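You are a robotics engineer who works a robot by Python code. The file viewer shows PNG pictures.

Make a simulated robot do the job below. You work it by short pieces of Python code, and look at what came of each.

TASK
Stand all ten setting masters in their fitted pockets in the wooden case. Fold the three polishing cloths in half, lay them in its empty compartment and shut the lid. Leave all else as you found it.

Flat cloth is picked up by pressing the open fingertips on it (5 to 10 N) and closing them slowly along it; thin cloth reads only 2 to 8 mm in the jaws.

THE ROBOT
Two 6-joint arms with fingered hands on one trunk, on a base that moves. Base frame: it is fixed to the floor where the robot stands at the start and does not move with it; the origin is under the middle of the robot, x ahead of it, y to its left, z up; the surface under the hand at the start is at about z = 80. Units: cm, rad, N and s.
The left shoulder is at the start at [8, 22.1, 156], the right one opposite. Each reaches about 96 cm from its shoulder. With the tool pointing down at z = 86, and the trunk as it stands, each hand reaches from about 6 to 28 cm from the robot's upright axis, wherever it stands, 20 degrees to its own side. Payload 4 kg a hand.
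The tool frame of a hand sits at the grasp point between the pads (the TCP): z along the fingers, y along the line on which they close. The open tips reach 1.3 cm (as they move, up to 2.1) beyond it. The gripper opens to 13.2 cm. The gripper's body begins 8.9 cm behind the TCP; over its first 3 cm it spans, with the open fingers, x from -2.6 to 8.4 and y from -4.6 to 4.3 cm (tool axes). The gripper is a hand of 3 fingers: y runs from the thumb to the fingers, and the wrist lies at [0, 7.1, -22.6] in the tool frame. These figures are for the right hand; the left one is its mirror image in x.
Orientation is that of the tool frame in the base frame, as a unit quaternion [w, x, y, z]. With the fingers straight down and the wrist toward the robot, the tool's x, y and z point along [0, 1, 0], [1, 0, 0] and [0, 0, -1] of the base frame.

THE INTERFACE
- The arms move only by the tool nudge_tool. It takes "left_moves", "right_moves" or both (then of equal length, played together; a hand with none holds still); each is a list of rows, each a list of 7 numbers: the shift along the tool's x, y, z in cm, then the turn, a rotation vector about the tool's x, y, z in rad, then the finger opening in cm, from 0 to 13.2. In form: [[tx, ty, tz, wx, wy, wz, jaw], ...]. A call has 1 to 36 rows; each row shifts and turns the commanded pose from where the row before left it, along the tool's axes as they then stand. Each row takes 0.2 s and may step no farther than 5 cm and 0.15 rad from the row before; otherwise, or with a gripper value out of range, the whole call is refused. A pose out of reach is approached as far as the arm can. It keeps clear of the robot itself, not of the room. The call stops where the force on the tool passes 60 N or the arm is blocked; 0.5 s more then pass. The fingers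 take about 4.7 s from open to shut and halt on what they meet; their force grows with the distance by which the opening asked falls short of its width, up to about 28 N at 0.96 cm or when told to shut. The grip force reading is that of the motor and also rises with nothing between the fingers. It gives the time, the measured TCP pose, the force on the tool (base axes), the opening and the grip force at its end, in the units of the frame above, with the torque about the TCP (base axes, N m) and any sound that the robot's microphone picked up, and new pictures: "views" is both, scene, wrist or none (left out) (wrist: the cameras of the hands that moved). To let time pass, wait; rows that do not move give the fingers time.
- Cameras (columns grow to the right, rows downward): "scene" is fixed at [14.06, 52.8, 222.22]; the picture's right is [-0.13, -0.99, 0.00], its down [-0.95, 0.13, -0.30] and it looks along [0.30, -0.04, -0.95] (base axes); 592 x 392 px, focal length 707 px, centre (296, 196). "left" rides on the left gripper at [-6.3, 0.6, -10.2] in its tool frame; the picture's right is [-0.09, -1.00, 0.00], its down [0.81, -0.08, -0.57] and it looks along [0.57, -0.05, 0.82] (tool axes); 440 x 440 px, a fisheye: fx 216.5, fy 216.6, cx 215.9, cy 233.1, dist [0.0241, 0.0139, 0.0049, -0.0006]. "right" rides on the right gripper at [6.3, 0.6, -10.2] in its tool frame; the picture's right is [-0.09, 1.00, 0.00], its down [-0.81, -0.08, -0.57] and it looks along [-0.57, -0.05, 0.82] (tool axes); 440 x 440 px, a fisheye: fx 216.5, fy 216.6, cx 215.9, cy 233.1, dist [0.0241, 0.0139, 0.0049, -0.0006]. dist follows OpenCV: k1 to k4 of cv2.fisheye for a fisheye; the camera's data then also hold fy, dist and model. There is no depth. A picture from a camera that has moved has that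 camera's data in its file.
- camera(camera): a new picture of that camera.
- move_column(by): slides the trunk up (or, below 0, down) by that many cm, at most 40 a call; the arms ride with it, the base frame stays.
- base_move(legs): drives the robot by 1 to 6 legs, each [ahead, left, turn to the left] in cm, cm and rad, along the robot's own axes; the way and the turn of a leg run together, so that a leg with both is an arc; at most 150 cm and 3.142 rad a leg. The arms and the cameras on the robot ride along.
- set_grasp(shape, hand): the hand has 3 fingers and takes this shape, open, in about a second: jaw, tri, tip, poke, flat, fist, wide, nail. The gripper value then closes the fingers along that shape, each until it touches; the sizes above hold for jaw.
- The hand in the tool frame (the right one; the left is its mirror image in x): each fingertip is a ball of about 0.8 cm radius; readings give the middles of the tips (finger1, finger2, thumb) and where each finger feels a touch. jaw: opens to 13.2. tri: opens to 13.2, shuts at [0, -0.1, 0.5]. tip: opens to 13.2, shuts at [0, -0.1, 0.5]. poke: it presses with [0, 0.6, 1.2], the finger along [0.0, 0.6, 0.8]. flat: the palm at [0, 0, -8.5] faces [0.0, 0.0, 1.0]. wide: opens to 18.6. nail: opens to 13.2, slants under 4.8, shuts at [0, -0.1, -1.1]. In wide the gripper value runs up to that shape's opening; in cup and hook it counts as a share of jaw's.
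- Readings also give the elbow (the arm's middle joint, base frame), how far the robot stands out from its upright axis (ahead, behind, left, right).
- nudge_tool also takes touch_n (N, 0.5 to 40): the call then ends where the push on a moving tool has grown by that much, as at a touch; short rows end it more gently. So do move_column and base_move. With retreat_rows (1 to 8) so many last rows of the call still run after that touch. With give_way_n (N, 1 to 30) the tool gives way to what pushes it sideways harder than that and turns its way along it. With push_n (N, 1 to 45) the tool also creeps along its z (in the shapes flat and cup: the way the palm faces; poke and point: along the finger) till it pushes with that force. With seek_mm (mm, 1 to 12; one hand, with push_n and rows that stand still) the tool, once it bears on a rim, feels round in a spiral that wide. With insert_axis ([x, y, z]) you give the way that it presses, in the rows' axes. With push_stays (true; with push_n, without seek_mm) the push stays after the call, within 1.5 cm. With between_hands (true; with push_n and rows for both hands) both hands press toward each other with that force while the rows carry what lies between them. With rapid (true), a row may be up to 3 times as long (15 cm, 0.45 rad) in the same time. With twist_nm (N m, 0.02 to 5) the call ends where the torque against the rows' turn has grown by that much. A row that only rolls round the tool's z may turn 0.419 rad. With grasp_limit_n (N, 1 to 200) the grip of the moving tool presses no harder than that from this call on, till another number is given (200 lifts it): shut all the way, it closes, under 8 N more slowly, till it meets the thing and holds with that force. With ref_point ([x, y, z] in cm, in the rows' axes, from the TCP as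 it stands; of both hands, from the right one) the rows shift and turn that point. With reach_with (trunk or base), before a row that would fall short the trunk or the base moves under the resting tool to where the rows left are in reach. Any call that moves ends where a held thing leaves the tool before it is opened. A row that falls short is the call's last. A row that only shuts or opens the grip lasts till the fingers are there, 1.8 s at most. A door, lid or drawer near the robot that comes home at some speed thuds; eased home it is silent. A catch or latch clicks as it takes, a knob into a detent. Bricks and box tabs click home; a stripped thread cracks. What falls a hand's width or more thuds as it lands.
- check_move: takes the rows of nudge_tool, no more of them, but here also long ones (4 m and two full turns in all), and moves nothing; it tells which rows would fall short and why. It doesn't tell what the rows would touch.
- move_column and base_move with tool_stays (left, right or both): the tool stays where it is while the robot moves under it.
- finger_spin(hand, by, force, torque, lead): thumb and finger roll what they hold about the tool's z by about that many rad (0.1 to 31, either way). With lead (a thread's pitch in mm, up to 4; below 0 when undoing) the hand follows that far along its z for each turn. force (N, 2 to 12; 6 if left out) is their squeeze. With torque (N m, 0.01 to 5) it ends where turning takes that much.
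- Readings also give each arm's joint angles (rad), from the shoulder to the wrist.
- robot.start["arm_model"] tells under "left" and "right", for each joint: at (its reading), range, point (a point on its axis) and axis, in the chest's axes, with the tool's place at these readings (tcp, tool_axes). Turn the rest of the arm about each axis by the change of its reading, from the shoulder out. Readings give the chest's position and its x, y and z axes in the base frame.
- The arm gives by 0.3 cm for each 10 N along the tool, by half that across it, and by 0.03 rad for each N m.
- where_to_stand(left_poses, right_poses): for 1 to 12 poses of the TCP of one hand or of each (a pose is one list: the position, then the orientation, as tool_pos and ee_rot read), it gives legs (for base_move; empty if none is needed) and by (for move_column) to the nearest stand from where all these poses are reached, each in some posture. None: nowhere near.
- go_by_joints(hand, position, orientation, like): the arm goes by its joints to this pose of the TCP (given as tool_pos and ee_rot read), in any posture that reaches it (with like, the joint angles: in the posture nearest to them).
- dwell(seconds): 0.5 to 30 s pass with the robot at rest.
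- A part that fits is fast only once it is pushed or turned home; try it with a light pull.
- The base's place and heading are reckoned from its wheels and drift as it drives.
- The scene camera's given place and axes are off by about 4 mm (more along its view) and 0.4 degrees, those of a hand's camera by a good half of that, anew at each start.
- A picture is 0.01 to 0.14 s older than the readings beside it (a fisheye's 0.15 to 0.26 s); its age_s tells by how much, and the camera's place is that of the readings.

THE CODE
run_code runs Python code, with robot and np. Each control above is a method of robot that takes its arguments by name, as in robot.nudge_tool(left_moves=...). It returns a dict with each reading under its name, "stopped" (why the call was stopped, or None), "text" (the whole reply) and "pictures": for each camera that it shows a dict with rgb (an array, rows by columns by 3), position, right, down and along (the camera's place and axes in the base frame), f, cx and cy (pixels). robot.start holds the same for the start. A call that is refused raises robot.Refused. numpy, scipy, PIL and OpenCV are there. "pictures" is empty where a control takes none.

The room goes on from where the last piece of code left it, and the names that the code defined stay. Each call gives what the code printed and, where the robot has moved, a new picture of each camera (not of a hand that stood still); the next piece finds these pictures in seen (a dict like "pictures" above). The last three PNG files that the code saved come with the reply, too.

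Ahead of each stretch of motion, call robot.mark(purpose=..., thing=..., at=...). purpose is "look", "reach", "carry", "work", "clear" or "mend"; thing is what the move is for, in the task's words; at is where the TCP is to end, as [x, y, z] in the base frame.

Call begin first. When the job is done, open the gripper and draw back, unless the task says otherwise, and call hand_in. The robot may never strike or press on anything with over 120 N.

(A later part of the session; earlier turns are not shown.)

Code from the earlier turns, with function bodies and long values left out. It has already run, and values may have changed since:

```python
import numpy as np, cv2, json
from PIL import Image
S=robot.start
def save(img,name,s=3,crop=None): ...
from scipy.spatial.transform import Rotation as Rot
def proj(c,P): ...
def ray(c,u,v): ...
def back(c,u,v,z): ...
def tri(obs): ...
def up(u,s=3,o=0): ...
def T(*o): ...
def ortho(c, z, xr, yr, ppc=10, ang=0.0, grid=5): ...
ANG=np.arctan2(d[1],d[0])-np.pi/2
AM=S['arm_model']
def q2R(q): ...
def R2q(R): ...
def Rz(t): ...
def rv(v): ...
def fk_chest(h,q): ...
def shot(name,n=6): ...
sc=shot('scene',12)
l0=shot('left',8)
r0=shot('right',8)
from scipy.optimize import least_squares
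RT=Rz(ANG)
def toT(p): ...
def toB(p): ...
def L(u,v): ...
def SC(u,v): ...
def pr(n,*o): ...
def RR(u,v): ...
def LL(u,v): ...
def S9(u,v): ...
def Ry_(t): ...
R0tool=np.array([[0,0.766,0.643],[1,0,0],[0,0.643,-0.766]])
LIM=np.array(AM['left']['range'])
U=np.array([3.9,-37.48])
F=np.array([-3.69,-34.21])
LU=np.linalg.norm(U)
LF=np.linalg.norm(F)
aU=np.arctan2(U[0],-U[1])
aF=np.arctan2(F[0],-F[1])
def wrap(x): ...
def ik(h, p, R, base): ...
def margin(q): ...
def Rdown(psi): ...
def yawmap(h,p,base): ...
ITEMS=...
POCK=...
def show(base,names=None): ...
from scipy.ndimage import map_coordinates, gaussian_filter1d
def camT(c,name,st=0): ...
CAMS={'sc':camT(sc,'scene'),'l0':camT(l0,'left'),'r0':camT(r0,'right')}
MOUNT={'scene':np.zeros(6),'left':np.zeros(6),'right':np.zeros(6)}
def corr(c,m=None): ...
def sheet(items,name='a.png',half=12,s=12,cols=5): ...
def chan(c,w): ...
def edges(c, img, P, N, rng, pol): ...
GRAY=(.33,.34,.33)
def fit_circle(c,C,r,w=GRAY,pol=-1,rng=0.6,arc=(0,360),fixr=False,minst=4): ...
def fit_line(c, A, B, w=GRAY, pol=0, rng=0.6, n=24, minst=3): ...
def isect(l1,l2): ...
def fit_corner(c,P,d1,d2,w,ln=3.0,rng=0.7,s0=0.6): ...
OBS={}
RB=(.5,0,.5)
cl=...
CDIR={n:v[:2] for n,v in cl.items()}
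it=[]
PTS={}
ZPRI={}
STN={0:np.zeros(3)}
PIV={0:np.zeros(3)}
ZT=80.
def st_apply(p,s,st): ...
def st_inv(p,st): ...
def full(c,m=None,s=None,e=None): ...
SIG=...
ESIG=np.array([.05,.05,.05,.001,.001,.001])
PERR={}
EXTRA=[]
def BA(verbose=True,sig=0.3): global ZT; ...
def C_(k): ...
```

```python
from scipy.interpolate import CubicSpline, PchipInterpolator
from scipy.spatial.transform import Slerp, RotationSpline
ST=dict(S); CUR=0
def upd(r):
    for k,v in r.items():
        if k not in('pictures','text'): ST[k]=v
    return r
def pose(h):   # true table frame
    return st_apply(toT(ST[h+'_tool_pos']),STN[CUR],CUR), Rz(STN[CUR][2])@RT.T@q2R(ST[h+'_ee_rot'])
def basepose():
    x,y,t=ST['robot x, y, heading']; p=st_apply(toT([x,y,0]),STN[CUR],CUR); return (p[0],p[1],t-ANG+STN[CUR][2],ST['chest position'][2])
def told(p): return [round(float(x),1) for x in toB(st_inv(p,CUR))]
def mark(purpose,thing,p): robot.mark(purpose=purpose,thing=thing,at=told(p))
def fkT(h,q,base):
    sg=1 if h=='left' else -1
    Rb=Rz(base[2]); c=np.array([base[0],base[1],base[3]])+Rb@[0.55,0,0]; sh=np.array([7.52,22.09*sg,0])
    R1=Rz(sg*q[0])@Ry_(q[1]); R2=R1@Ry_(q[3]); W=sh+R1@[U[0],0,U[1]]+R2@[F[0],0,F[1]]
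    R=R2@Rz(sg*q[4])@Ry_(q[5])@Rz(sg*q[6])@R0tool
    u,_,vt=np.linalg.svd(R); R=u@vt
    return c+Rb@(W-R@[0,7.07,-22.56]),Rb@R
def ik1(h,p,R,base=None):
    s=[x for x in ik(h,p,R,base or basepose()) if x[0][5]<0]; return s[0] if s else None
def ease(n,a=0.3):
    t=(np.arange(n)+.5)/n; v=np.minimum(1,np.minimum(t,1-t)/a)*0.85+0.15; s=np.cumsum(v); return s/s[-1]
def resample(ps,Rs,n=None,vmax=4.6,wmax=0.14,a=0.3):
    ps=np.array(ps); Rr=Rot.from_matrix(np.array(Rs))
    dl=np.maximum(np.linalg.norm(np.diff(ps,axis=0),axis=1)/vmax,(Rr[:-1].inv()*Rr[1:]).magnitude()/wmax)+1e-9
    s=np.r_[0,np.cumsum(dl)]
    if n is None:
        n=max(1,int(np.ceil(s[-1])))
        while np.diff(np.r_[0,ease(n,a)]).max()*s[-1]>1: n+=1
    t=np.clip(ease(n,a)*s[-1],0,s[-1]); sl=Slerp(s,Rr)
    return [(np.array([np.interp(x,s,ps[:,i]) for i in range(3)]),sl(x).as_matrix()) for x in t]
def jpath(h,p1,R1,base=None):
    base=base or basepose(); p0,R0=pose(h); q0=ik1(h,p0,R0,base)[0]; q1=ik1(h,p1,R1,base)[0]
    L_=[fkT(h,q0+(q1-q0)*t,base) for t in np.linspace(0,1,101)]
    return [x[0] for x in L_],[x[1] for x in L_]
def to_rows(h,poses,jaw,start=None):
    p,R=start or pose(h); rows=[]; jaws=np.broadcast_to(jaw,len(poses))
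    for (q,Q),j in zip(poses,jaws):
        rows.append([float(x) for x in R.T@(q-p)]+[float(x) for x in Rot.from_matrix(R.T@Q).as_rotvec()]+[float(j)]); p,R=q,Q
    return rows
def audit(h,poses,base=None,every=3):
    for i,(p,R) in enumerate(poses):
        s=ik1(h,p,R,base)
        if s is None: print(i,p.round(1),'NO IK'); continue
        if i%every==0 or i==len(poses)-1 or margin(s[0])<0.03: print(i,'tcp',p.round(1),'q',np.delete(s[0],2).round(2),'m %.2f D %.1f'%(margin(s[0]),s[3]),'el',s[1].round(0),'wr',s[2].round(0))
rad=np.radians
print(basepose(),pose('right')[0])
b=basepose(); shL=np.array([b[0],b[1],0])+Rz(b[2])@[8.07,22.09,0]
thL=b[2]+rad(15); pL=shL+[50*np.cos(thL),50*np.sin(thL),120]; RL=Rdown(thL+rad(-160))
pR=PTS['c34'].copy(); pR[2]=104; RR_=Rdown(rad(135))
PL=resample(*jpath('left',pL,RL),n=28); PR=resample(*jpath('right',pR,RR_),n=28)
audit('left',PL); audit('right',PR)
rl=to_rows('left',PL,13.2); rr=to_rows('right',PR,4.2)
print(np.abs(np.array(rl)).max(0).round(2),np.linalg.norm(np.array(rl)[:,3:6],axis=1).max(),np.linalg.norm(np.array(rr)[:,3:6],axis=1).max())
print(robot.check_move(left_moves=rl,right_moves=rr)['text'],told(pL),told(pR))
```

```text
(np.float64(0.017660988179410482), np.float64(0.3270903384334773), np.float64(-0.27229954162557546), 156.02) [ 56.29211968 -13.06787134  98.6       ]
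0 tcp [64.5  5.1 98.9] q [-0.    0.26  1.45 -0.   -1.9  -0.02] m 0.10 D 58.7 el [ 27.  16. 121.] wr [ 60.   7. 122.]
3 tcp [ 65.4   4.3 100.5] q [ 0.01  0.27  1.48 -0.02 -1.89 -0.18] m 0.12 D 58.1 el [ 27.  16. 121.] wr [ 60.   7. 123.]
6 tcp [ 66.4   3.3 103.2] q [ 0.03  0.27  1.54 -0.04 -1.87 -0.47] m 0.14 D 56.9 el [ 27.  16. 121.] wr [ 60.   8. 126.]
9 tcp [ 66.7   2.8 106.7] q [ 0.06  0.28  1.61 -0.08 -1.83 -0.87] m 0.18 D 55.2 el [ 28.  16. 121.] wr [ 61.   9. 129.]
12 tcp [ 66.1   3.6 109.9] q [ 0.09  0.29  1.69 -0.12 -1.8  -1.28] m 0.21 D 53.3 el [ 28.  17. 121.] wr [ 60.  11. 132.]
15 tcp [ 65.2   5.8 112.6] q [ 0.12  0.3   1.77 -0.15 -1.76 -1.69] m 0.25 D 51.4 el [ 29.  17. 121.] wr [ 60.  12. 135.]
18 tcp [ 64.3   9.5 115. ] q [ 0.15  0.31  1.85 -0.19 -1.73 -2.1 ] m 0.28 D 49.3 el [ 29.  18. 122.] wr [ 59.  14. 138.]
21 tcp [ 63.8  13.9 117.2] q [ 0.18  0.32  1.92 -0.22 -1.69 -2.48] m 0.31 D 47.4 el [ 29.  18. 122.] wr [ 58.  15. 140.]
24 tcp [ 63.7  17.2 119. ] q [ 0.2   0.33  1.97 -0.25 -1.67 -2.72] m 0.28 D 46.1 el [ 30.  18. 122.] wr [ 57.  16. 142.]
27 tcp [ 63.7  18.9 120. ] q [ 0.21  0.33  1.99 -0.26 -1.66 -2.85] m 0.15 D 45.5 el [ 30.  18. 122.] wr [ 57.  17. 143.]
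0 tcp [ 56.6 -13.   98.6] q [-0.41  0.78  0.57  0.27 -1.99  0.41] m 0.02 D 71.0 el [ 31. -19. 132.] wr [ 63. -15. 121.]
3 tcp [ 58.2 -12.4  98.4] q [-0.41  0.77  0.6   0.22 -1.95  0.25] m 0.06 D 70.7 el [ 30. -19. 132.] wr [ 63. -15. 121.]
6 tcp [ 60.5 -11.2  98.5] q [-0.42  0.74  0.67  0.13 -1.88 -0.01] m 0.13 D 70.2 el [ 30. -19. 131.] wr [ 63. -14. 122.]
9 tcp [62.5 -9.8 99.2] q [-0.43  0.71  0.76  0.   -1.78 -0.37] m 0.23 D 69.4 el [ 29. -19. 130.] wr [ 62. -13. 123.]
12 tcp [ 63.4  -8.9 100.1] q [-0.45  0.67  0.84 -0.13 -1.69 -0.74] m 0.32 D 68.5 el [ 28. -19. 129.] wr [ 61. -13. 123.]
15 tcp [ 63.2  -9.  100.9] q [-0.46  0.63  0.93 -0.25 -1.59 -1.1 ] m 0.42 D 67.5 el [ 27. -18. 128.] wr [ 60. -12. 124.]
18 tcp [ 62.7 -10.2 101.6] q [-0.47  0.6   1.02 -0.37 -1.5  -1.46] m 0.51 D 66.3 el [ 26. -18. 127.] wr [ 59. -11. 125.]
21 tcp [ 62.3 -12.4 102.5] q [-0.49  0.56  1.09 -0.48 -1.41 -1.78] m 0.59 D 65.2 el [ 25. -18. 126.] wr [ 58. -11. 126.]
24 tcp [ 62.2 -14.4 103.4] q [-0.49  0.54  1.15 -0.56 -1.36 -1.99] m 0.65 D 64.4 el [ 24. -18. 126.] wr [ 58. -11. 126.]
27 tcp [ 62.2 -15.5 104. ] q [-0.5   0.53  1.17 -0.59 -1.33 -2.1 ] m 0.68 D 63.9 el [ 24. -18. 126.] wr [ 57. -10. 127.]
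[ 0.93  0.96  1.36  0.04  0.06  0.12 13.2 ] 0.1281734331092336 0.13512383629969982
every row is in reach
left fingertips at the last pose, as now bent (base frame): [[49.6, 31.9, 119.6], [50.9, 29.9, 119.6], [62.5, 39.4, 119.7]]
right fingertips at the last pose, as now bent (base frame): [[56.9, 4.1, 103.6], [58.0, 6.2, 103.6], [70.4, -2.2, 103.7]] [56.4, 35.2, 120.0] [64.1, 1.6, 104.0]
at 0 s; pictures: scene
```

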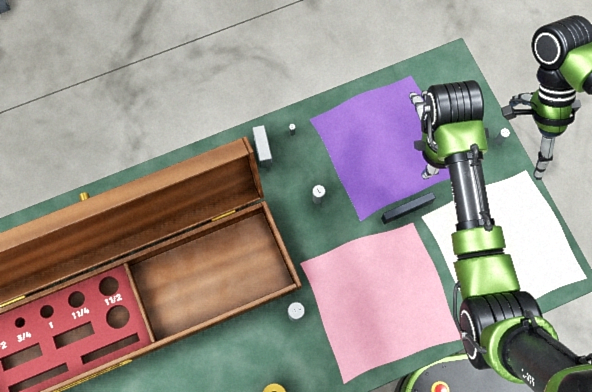

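```python
thL=b[2]+rad(22); pL=shL+[48*np.cos(thL),48*np.sin(thL),120]; RL=Rdown(thL+rad(-155))
q0=ik1('left',*pose('left'))[0]; q1=ik1('left',pL,RL)[0]
PL=[]
for t in ease(26):
    q=q0+(q1-q0)*t; q[0]=q0[0]+(q1[0]-q0[0])*(1-(1-t)**2.5); PL.append(fkT('left',q,b))
pR=PTS['c34'].copy(); pR[2]=100
PR=resample(*jpath('right',pR,RR_),n=26)
print([round(float(np.linalg.norm(x[0]-y[0])),0) for x,y in zip(PL,PR)])
rl=to_rows('left',PL,13.2); rr=to_rows('right',PR,4.2)
print(np.linalg.norm(np.array(rl)[:,3:6],axis=1).max(),np.linalg.norm(np.array(rr)[:,3:6],axis=1).max())
def rep(r,hs=('right',)):
    upd(r); s='t %.1f stopped: %s'%(r.get('time_s',0),r['stopped'])
    for h in hs:
        p,R=pose(h); s+='\n %s p %s yaw %.1f z-axis %s F %s T %s gap %s grip %s'%(h,p.round(2),np.degrees(np.arctan2(R[1,1],R[0,1]))%360,R[:,2].round(3),toT(ST[h+'_wrist_force']).round(1),toT(ST[h+'_ft_torque']).round(2),ST[h+'_finger_gap'],ST[h+'_gripper_force'])
    known=('time_s','left_tool','left_ee','left_wrist','left_ft','left_finger_gap','left_gripper','left_shape','left_joint','left_elbow','right_tool','right_ee','right_wrist','right_ft','right_finger_gap','right_gripper','right_shape','right_joint','right_elbow','trunk','robot x','stands','chest')+tuple(h+'_fingertips' for h in('left','right') if h not in hs)
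    ex=[l for l in r['text'].split('\n') if not l.startswith(known)]
    print(s,'\n',' | '.join(ex),'| base',np.round(basepose(),3)); return r
mark('reach','3/4 setting master',pR)
r=rep(robot.nudge_tool(left_moves=rl,right_moves=rr,views='none'),('left','right'))
print(r['text'])
def grab(key,name,n=4):
    CAMS[key]=camT(shot(name,n),name,CUR if name!='scene' else 0); return CAMS[key]
grab('r1','right'); grab('l1','left'); grab('sc1','scene',8)
save(CAMS['r1']['rgb'],'a.png',3); save(CAMS['l1']['rgb'],'b.png',3)
```

```text
[20.0, 20.0, 20.0, 21.0, 21.0, 21.0, 22.0, 22.0, 23.0, 23.0, 24.0, 25.0, 26.0, 27.0, 29.0, 30.0, 32.0, 34.0, 36.0, 38.0, 39.0, 41.0, 42.0, 44.0, 44.0, 45.0]
0.13583634853856624 0.14504602089882487
t 6.6 stopped: None
 left p [ 61.31  24.68 120.07] yaw 211.4 z-axis [ 0.002 -0.001 -1.   ] F [ 0.7  0.9 -0.2] T [-0.13  0.08  0.04] gap 13.2 grip 0.0
 right p [ 61.95 -15.51 100.14] yaw 135.1 z-axis [ 0.  0. -1.] F [-0.   0.3  0.3] T [-0.05  0.   -0.01] gap 4.15 grip 0.1 
 left_fingertips: [[-1.14, 7.37, 0.49], [1.24, 7.47, 0.54], [0.04, -7.51, 0.47]] | right_fingertips: [[1.2, 2.93, 0.48], [-1.1, 2.89, 0.57], [0.01, -3.04, 0.4]] | left joints allow a turn about the tool's z of: [0.175, -0.698] | right joints allow a turn about the tool's z of: [1.047, -0.698] | base [ 1.8000e-02  3.2700e-01 -2.7200e-01  1.5602e+02]
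time_s: 6.6
left_tool_pos: [52.53, 40.1, 120.07]
left_ee_rot: [0.0, 0.93, -0.368, 0.001]
left_wrist_force: [0.4, 1.0, -0.2]
left_ft_torque: [-0.15, 0.04, 0.04]
left_finger_gap: 13.2
left_gripper_force: 0.0
left_shape: jaw
left_fingertips: [[-1.14, 7.37, 0.49], [1.24, 7.47, 0.54], [0.04, -7.51, 0.47]]
left_joint angles: [0.314, 0.293, 0.0, 2.065, -0.318, -1.714, -2.789]
left_elbow: [21.8, 26.5, 121.2]
right_tool_pos: [63.84, 1.53, 100.14]
right_ee_rot: [0.0, -0.504, 0.864, 0.0]
right_wrist_force: [-0.1, 0.3, 0.3]
right_ft_torque: [-0.05, -0.01, -0.01]
right_finger_gap: 4.15
right_gripper_force: 0.1
right_shape: jaw
right_fingertips: [[1.2, 2.93, 0.48], [-1.1, 2.89, 0.57], [0.01, -3.04, 0.4]]
right_joint angles: [-0.501, 0.52, 0.0, 1.089, -0.613, -1.253, -2.037]
right_elbow: [27.2, -11.6, 125.4]
left joints allow a turn about the tool's z of: [0.175, -0.698]
right joints allow a turn about the tool's z of: [1.047, -0.698]
trunk travel left (down, up): [-81.3, 2.7]
robot x, y, heading: [-0.07, 0.32, -0.003]
stands out: [70.0, 29.0, 47.0, 32.0]
chest position: [0.42, 0.16, 156.02]
chest axes: [[1.0, 0.0, -0.0027], [0.0, 1.0, -0.001], [0.0027, 0.001, 1.0]]
at 7 s; pictures: scene, right, left, a.png, b.png
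```

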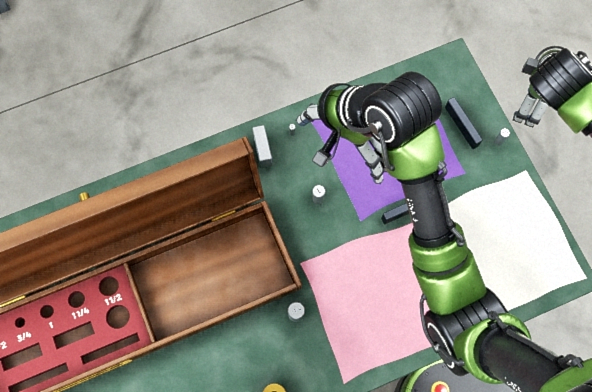

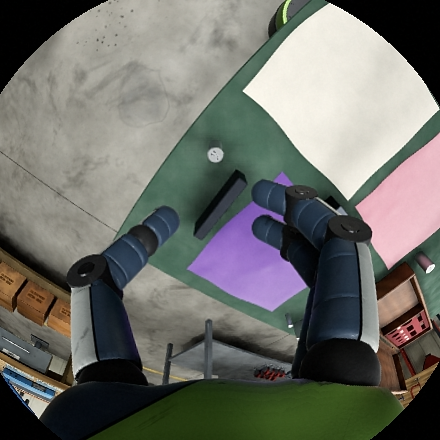

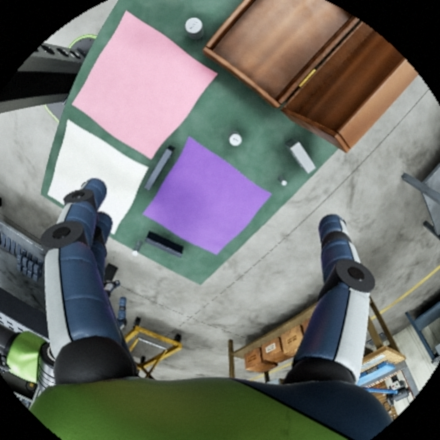

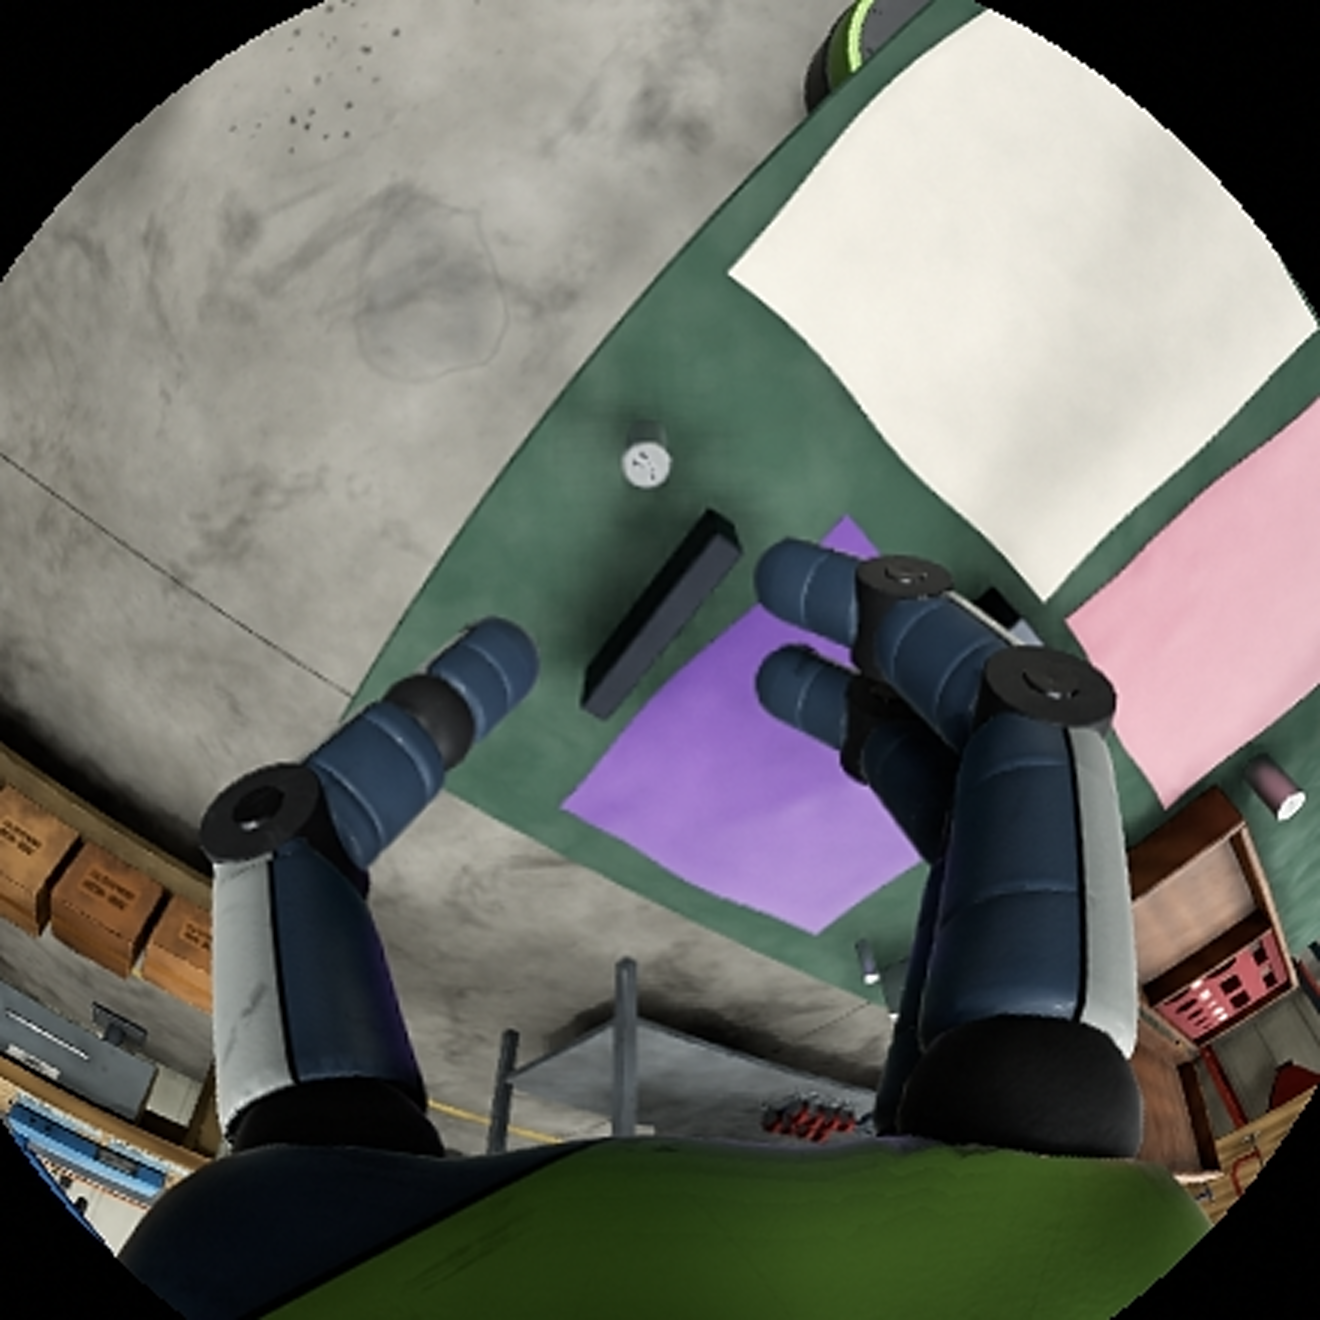

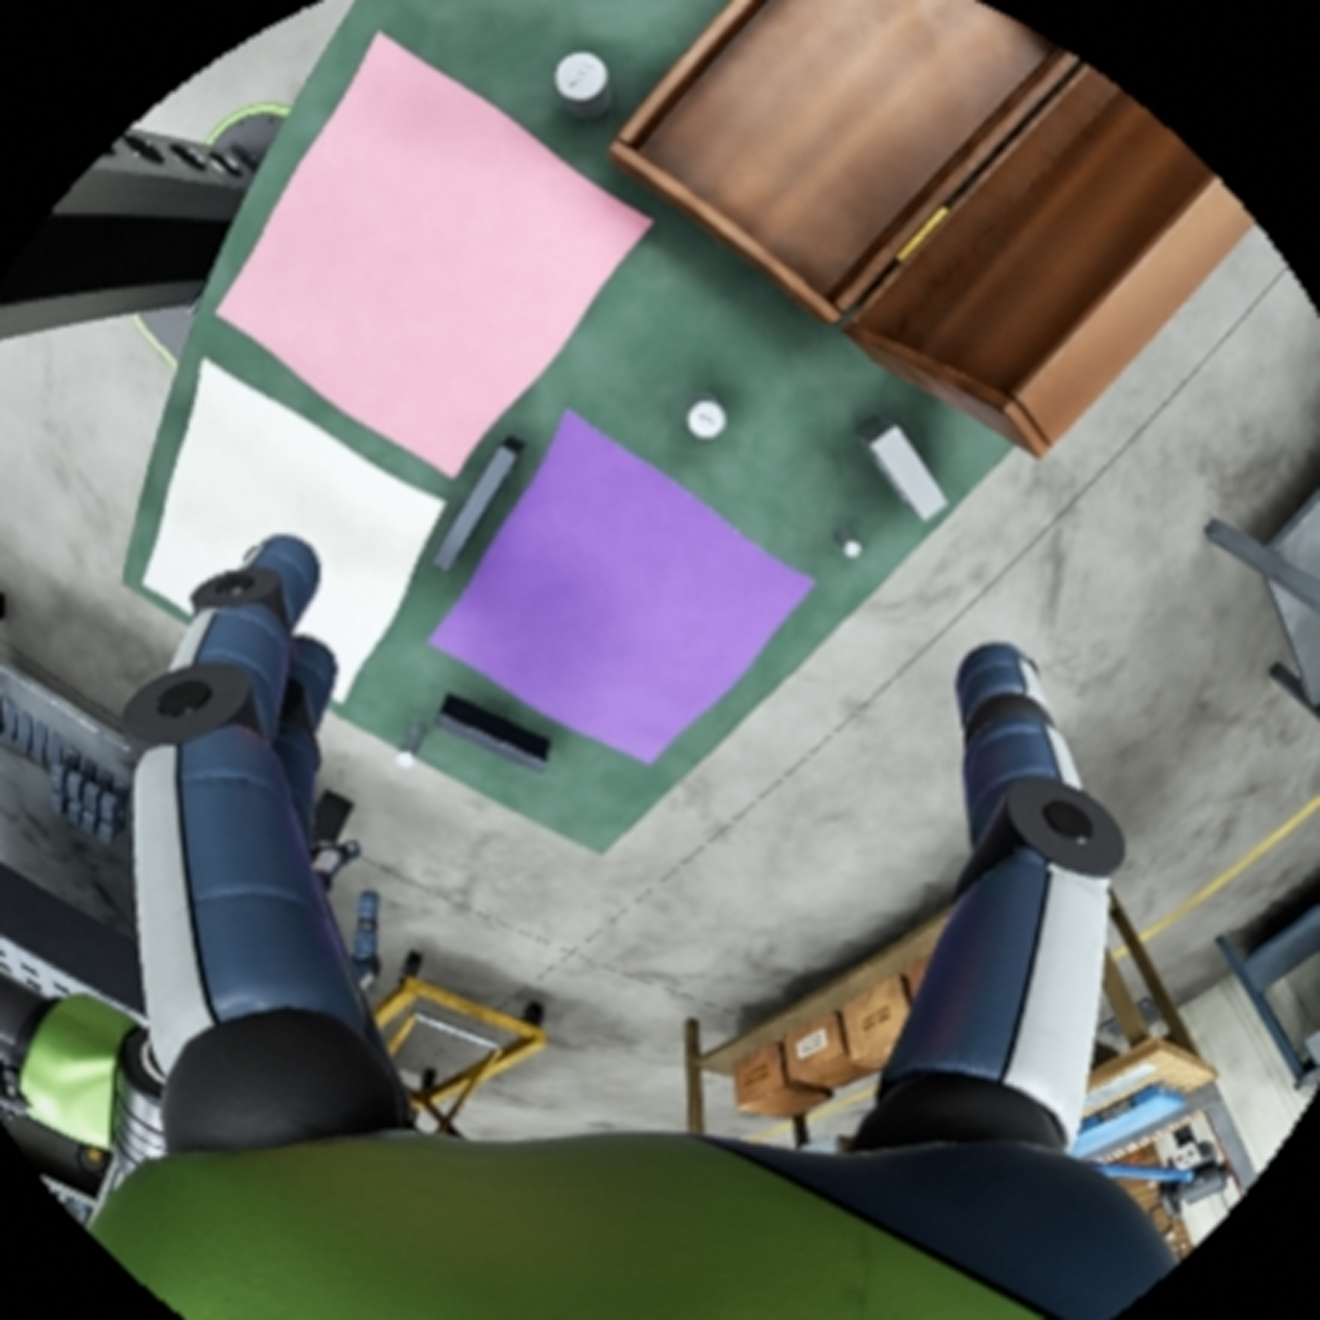

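```python
CIRC={'c34':(.95,GRAY,-1),'c12':(.635,GRAY,-1),'c1':(1.27,GRAY,-1),'c114':(1.59,GRAY,-1),'c112':(1.9,GRAY,-1),'ring':(2.25,GRAY,-1)}
GONE=set()
def visible(c,P,m=6,maxang=1.12):
    d=np.asarray(P)-c['position']; d/=np.linalg.norm(d)
    u,v=proj(c,P)[0]; H,W=c['rgb'].shape[:2]
    if not(m<u<W-m and m<v<H-m) or d@c['along']<0.2: return False
    if c['name']!='scene' and (np.hypot(u-c['cx'],v-c['cy'])>240 or v>372): return False
    return True
def measure(keys,names=None,tol=2.0,out='a.png',rng=0.6):
    it=[]
    for k in keys:
        c=C_(k)
        for n in (names or list(PTS)):
            if n in GONE or not visible(c,PTS[n]): continue
            if n in CDIR: P=fit_corner(c,PTS[n],*CDIR[n],RB,ln=2.6,rng=rng); q=0
            elif n in CIRC:
                r,w,pol=CIRC[n]; f=fit_circle(c,PTS[n],r,w,pol,rng=rng)
                P=None if f is None or abs(f['r']-r)>0.15 or f['n']<30 or f['mad']>0.06 else f['C']
            else: continue
            if P is None: continue
            uv=proj(c,P)[0]; e=np.abs(uv-proj(c,PTS[n])[0]).max()
            if e<tol: OBS[(n,k)]=uv; it.append(('%s %s %.1f'%(n,k,e),c,*uv))
    if it and out: sheet(it,out,half=10,s=9,cols=8)
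measure(['r1','l1','sc1'])
save(CAMS['r1']['rgb'],'b.png',10,(360,240,440,400))
```

```text
at 7 s; pictures: a.png, b.png
```

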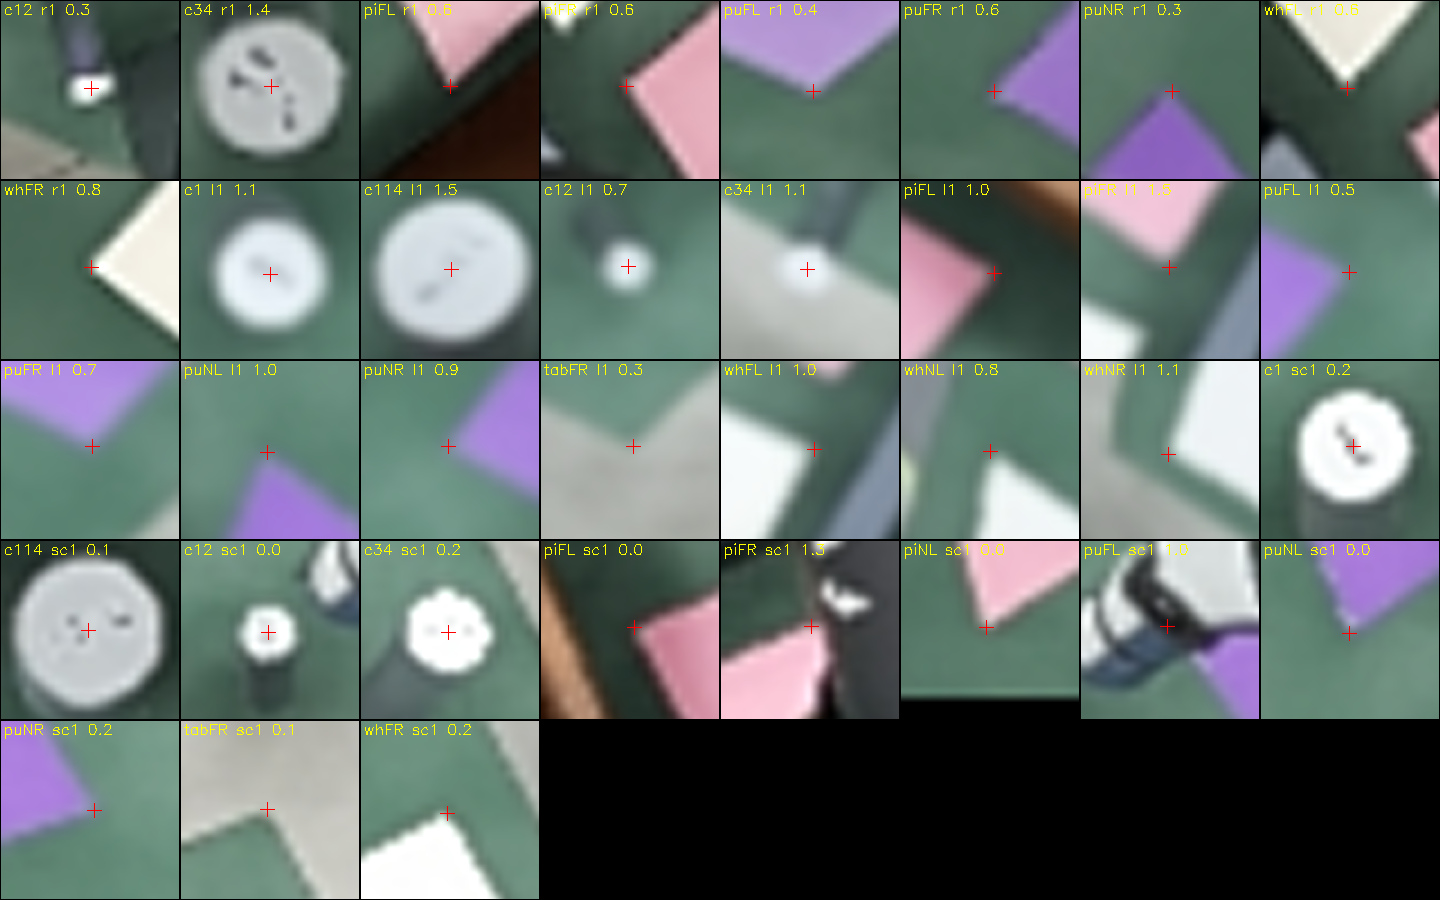

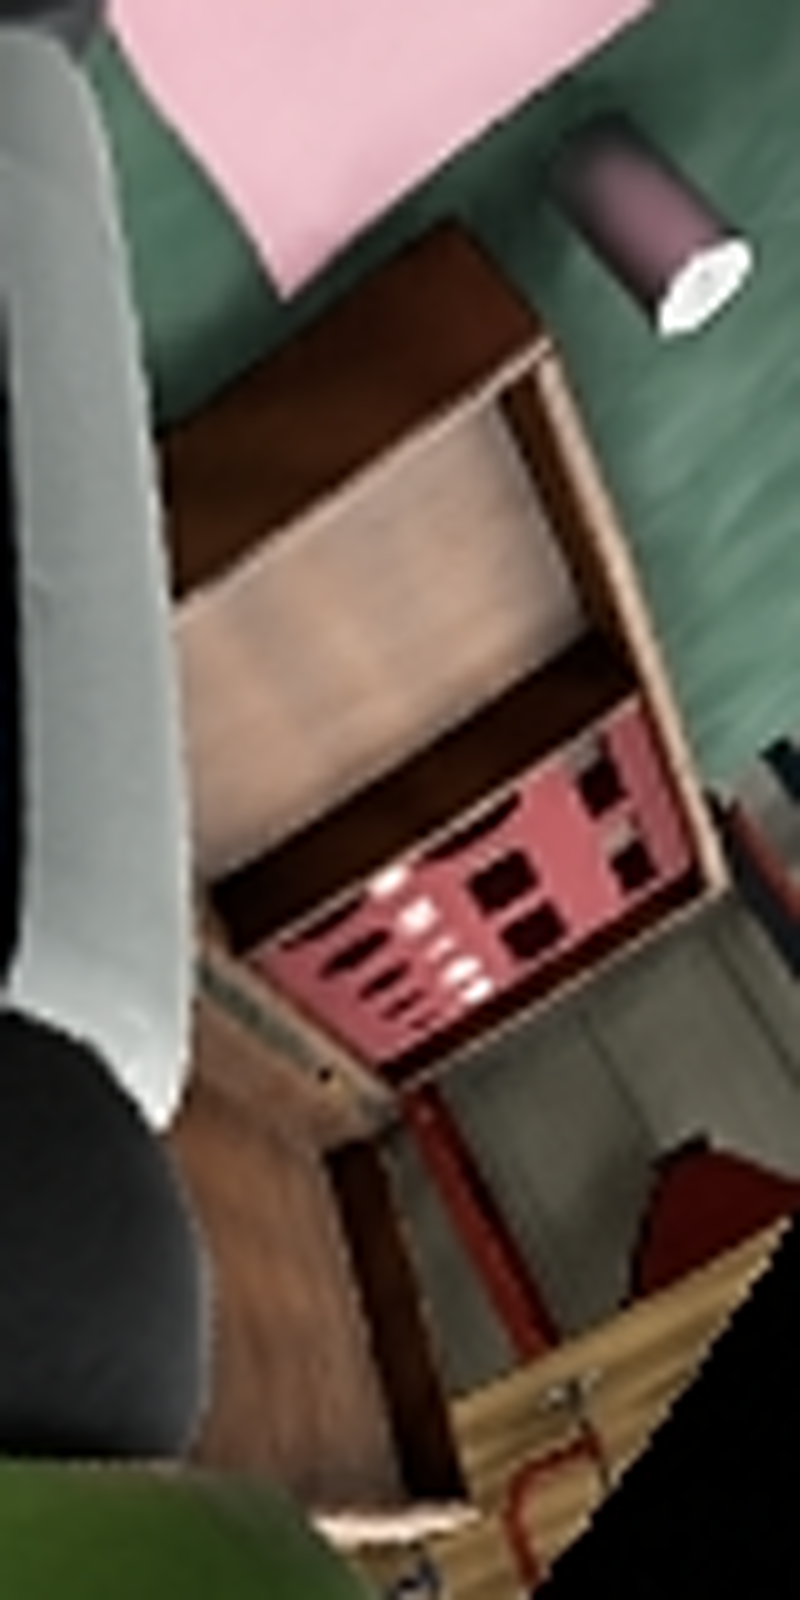

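```python
for k in[('piFR','sc1'),('puFL','sc1'),('c34','l1')]: OBS.pop(k)
BA(['c34','c1','c12','c114'])
def cam_tool(c,h):
    p,R=pose(h); d=dict(c); d['position']=R.T@(c['position']-p)
    for k in('right','down','along'): d[k]=R.T@c[k]
    return d
ct=cam_tool(C_('r1'),'right'); print(ct['position'].round(2))
def bx(ct,u,v,x):
    d=ray(ct,up(u),up(v)); return (ct['position']+d*(x-ct['position'][0])/d[0]).round(2)
print('f1 PIP',bx(ct,1050,680,2.4),'DIP',bx(ct,905,572,2.2),'tip',bx(ct,800,580,1.2),'base',bx(ct,1020,1100,1.2))
print('th PIP',bx(ct,258,805,1.2),'DIP',bx(ct,430,715,0.3),'tip',bx(ct,497,660,0.0),'base',bx(ct,330,1150,0))
print('outer',bx(ct,1115,720,1.2),bx(ct,1135,1000,1.2),bx(ct,210,860,0),bx(ct,225,1110,0))
print('tips px',(proj(ct,ST['right_fingertips'])+.5)*3-.5)
c0=dict(ct)
print('open: f1 PIP',bx(ct,1113,693,2.4),'DIP',bx(ct,1060,583,2.2),'th PIP',bx(ct,228,822,1.2))
# case and lid corners
def A1(k,u,v): return (C_(k),up(u),up(v))
def Z(u,v): return (C_('r1'),up(u,10,360),up(v,10,240))
print('case FR top',tri([A1('sc',903,862),A1('l1',611,151),Z(551,345)]))
print('case BR top',tri([A1('sc',795,602),A1('l1',836,322),(C_('l0'),up(572,6,160),up(559,6,240))]))
print('lid rim top R',tri([A1('sc',760,455),A1('l1',1003,410)]),'lid back top R',tri([A1('sc',738,410),A1('l1',1041,457)]))
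print('lid rim bottom R',tri([A1('sc',792,592),A1('l1',846,330),(C_('l0'),up(556,6,160),up(590,6,240))]))
print('lid back bottom',back(C_('l0'),up(467,6,160),up(535,6,240),83),back(C_('l0'),up(467,6,160),up(535,6,240),84))
print('case FL top',back(*Z(727,885),84.3),'BL',back(*Z(395,1100),84.3),'table left edge',back(*Z(750,770),79.8))
```

```text
ZT 79.82 +- 0.19 {0: array([0., 0., 0.])}
scene [ 0.25 -0.08  0.21] [-0.0039  0.0013  0.002 ] +- [0.31 0.3  0.29]
left [0.08 0.04 0.01] [ 0.0008  0.0004 -0.0009] +- [0.1  0.1  0.13]
right [0.11 0.1  0.  ] [ 0.0001 -0.0019  0.0015] +- [0.06 0.12 0.13]
rms {'l0': 0.09, 'l1': 0.14, 'r0': 0.13, 'r1': 0.11, 'sc': 0.1, 'sc1': 0.09}
      c1 [65.69 25.48 84.95] [0.07 0.07 0.19]
    c114 [45.24 39.27 85.  ] [0.09 0.11 0.2 ]
     c12 [81.36 24.69 83.5 ] [0.1  0.07 0.19]
     c34 [ 62.07 -15.39  84.92] [0.05 0.05 0.21]
[  6.28   0.77 -10.2 ]
f1 PIP [ 2.4   4.87 -4.84] DIP [ 2.2   4.27 -1.48] tip [1.2  3.04 0.54] base [ 1.2   3.19 -8.73]
th PIP [ 1.2  -5.05 -4.69] DIP [ 0.3  -3.58 -1.58] tip [ 0.   -2.87  0.58] base [ 0.   -3.05 -8.64]
outer [ 1.2   6.66 -4.24] [ 1.2   4.61 -8.12] [ 0.   -6.75 -4.65] [ 0.   -4.52 -8.43]
tips px [[794.84375659 581.7956565 ]
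 [789.42424247 683.8449832 ]
 [487.04532353 665.16385626]]
open: f1 PIP [ 2.4   5.55 -5.18] DIP [ 2.2   6.72 -2.05] th PIP [ 1.2  -5.4  -5.02]
case FR top (array([49.44, 36.48, 84.52]), array([0.4 , 0.34, 0.18]))
case BR top (array([68.33, 36.38, 84.24]), array([0.13, 0.14, 0.04]))
lid rim top R (array([ 71.76,  36.19, 103.8 ]), array([0., 0.])) lid back top R (array([ 75.12,  36.27, 103.35]), array([0., 0.]))
lid rim bottom R (array([68.62, 36.34, 85.62]), array([0.06, 0.27, 0.25]))
lid back bottom [72.89433895 38.66898322 83.        ] [72.30593434 37.13052135 84.        ]
case FL top [49.47816876 97.94119671 84.3       ] BL [67.55449508 98.96452321 84.3       ] table left edge [ 45.52232243 100.54308764  79.8       ]
at 7 s; pictures: none, as the robot has not moved
```

```python
mark('reach','3/4 setting master',[62.0,-15.5,88])
r=rep(robot.move_column(by=-12))
grab('r2','right'); measure(['r2']); BA(['c34'])
save(CAMS['r2']['rgb'],'b.png',3)
```

```text
t 8.7 stopped: None
 right p [ 61.95 -15.52  88.2 ] yaw 135.2 z-axis [ 0.  0. -1.] F [0. 0. 0.] T [-0.01 -0.01  0.02] gap 4.15 grip 0.1 
 right_fingertips: [[1.2, 2.93, 0.48], [-1.1, 2.89, 0.57], [0.01, -3.04, 0.4]] | base [ 1.80e-02  3.27e-01 -2.72e-01  1.44e+02]
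ZT 79.8 +- 0.18 {0: array([0., 0., 0.])}
scene [ 0.28 -0.09  0.15] [-0.0039  0.0011  0.0021] +- [0.31 0.3  0.28]
left [0.08 0.03 0.  ] [ 0.0008  0.0004 -0.0008] +- [0.1  0.1  0.13]
right [0.1  0.11 0.02] [ 0.0005 -0.0015  0.0017] +- [0.05 0.11 0.13]
rms {'l0': 0.08, 'l1': 0.16, 'r0': 0.11, 'r1': 0.11, 'r2': 0.25, 'sc': 0.13, 'sc1': 0.1}
     c34 [ 62.06 -15.39  84.97] [0.04 0.04 0.19]
at 9 s; pictures: scene, right, left, a.png, b.png
```

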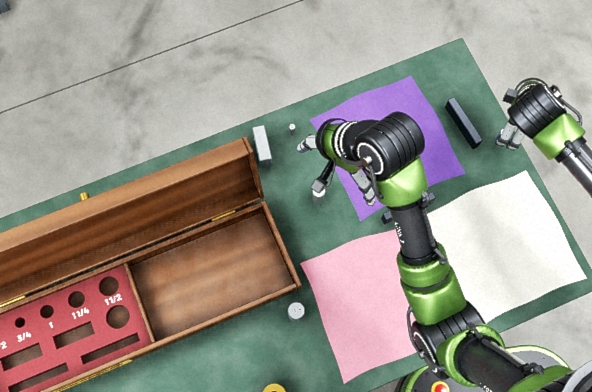

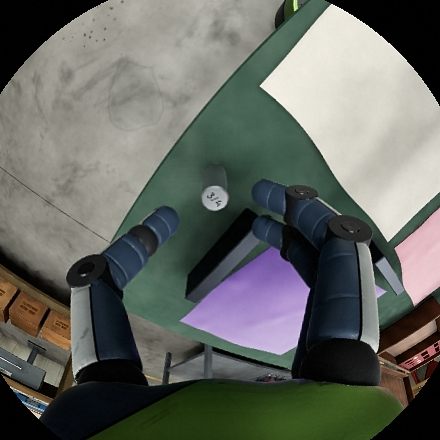

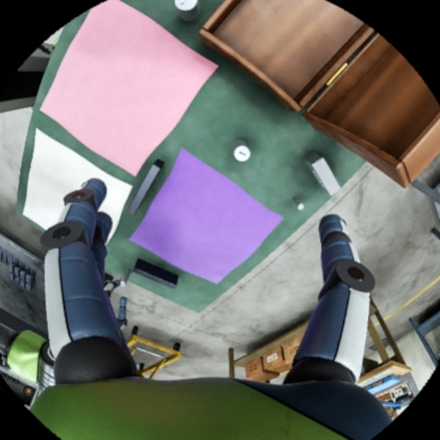

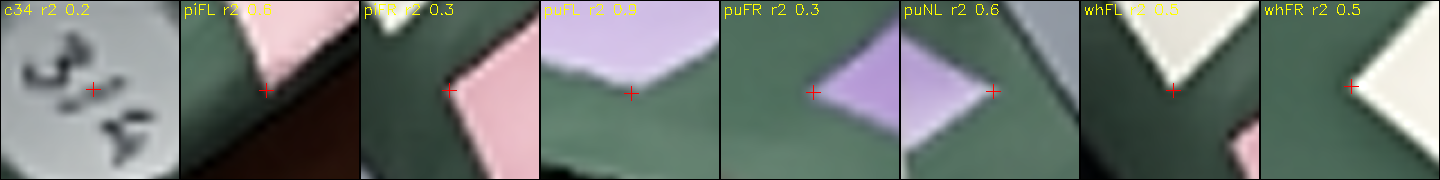

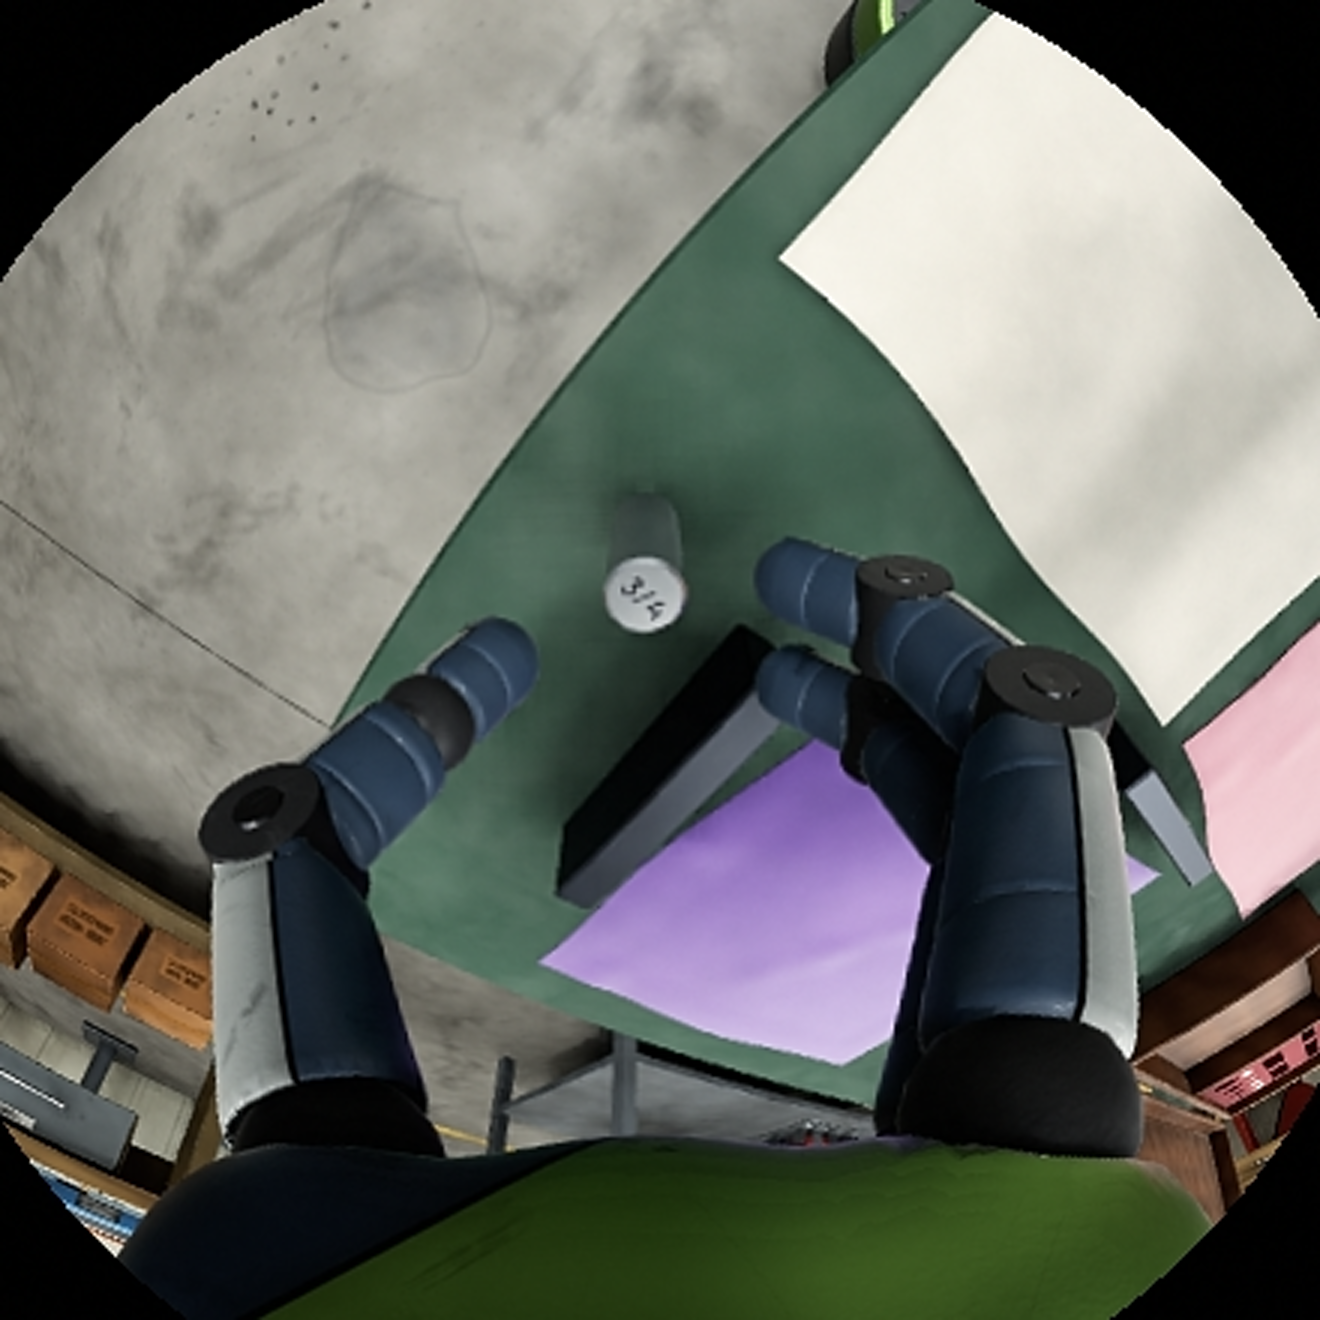

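```python
def line(h,p1,R1=None,via=(),vmax=4.6,wmax=0.14,n=None,a=0.3,start=None):
    p0,R0=start or pose(h); R1=R0 if R1 is None else R1
    ps=[p0+(np.asarray(p1)-p0)*t for t in np.linspace(0,1,21)]; sl=Slerp([0,1],Rot.from_matrix([R0,R1]))
    return resample(ps,sl(np.linspace(0,1,21)).as_matrix(),n=n,vmax=vmax,wmax=wmax,a=a)
def run(h,poses,jaw,extra=(),**kw):
    rows=to_rows(h,poses,jaw)+[list(x) for x in extra]; kw.setdefault('views','none')
    return rep(robot.nudge_tool(**{h+'_moves':rows},**kw),(h,))
def hold(j,n=1): return [[0,0,0,0,0,0,float(j)]]*n
def vee(r):
    d=r+0.8; dy=np.sqrt(d*d-1.17**2); return (d-dy)/2-0.06   # cylinder axis, tool y
Rg=Rdown(rad(135)); pg=PTS['c34']-Rg@[0.02,vee(.95),0]; pg[2]=PTS['c34'][2]-0.55
mark('reach','3/4 setting master',pg)
r=run('right',line('right',pg,Rg,vmax=1.5),3.0); print(pg)
```

```text
t 10.1 stopped: None
 right p [ 62.15 -15.47  84.33] yaw 134.7 z-axis [-0.002 -0.001 -1.   ] F [ 0.2 -0.1 -0.2] T [0.01 0.03 0.  ] gap 3.12 grip 0.0 
 right_fingertips: [[1.16, 2.28, 0.53], [-1.23, 2.33, 0.51], [0.0, -2.41, 0.42]] | right joints allow a turn about the tool's z of: [0.698, -0.698] | base [ 1.80e-02  3.27e-01 -2.72e-01  1.44e+02]
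[ 62.19411341 -15.49109056  84.42276325]
at 10 s; pictures: scene, right
```

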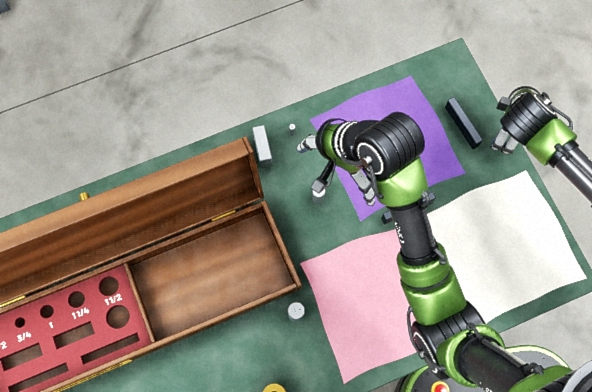

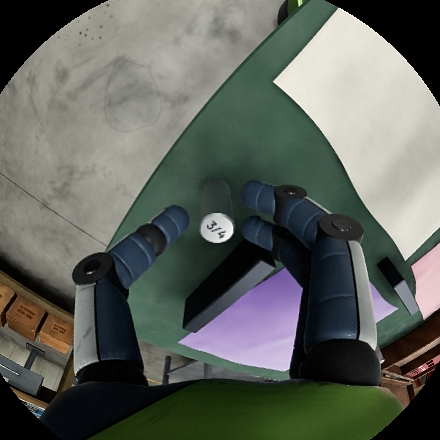

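```python
grab('r3','right'); measure(['r3'],out=None); BA(['c34'])
p,R=pose('right'); print('cyl in tool',R.T@(PTS['c34']-p))
r=rep(robot.nudge_tool(right_moves=hold(0,2),grasp_limit_n=14,views='none'))
grab('r4','right')
Image.fromarray(np.hstack([cv2.resize(CAMS[k]['rgb'][160:270,160:280],None,fx=7,fy=7,interpolation=cv2.INTER_CUBIC) for k in('r3','r4')])).save('a.png')
```

```text
ZT 79.83 +- 0.18 {0: array([0., 0., 0.])}
scene [ 0.24 -0.14  0.24] [-0.0042  0.0014  0.0023] +- [0.31 0.3  0.27]
left [0.09 0.03 0.01] [ 0.0006  0.0002 -0.0007] +- [0.1  0.1  0.13]
right [0.09 0.07 0.01] [-0.0002 -0.0008  0.0011] +- [0.05 0.11 0.13]
rms {'l0': 0.11, 'l1': 0.17, 'r0': 0.13, 'r1': 0.15, 'r2': 0.31, 'r3': 0.53, 'sc': 0.11, 'sc1': 0.1}
bad [('puFL', 'r2', array([ 1. , -0.3])), ('puFL', 'r3', array([-1.9, -0.1]))]
     c34 [ 62.07 -15.37  84.96] [0.04 0.04 0.18]
cyl in tool [-0.00671579  0.13340054 -0.6266781 ]
t 12.1 stopped: None
 right p [ 62.16 -15.45  84.35] yaw 134.7 z-axis [-0.004 -0.001 -1.   ] F [-0.  -0.1  0.3] T [0.06 0.02 0.02] gap 1.15 grip 11.1 
 left_mean force: [0.18, 1.11, 0.19] | right_mean force: [0.05, -0.21, 0.41] | right_fingertips: [[1.25, 1.11, 0.56], [-1.15, 1.2, 0.45], [0.01, -1.57, 0.29]] | right_touch: [[0.72, 0.64, 0.49], [-0.82, 0.76, 0.54], [-0.13, -0.78, 0.28]] | right joints allow a turn about the tool's z of: [0.698, -0.698] | base [ 1.80e-02  3.27e-01 -2.72e-01  1.44e+02]
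at 12 s; pictures: scene, right, a.png
```

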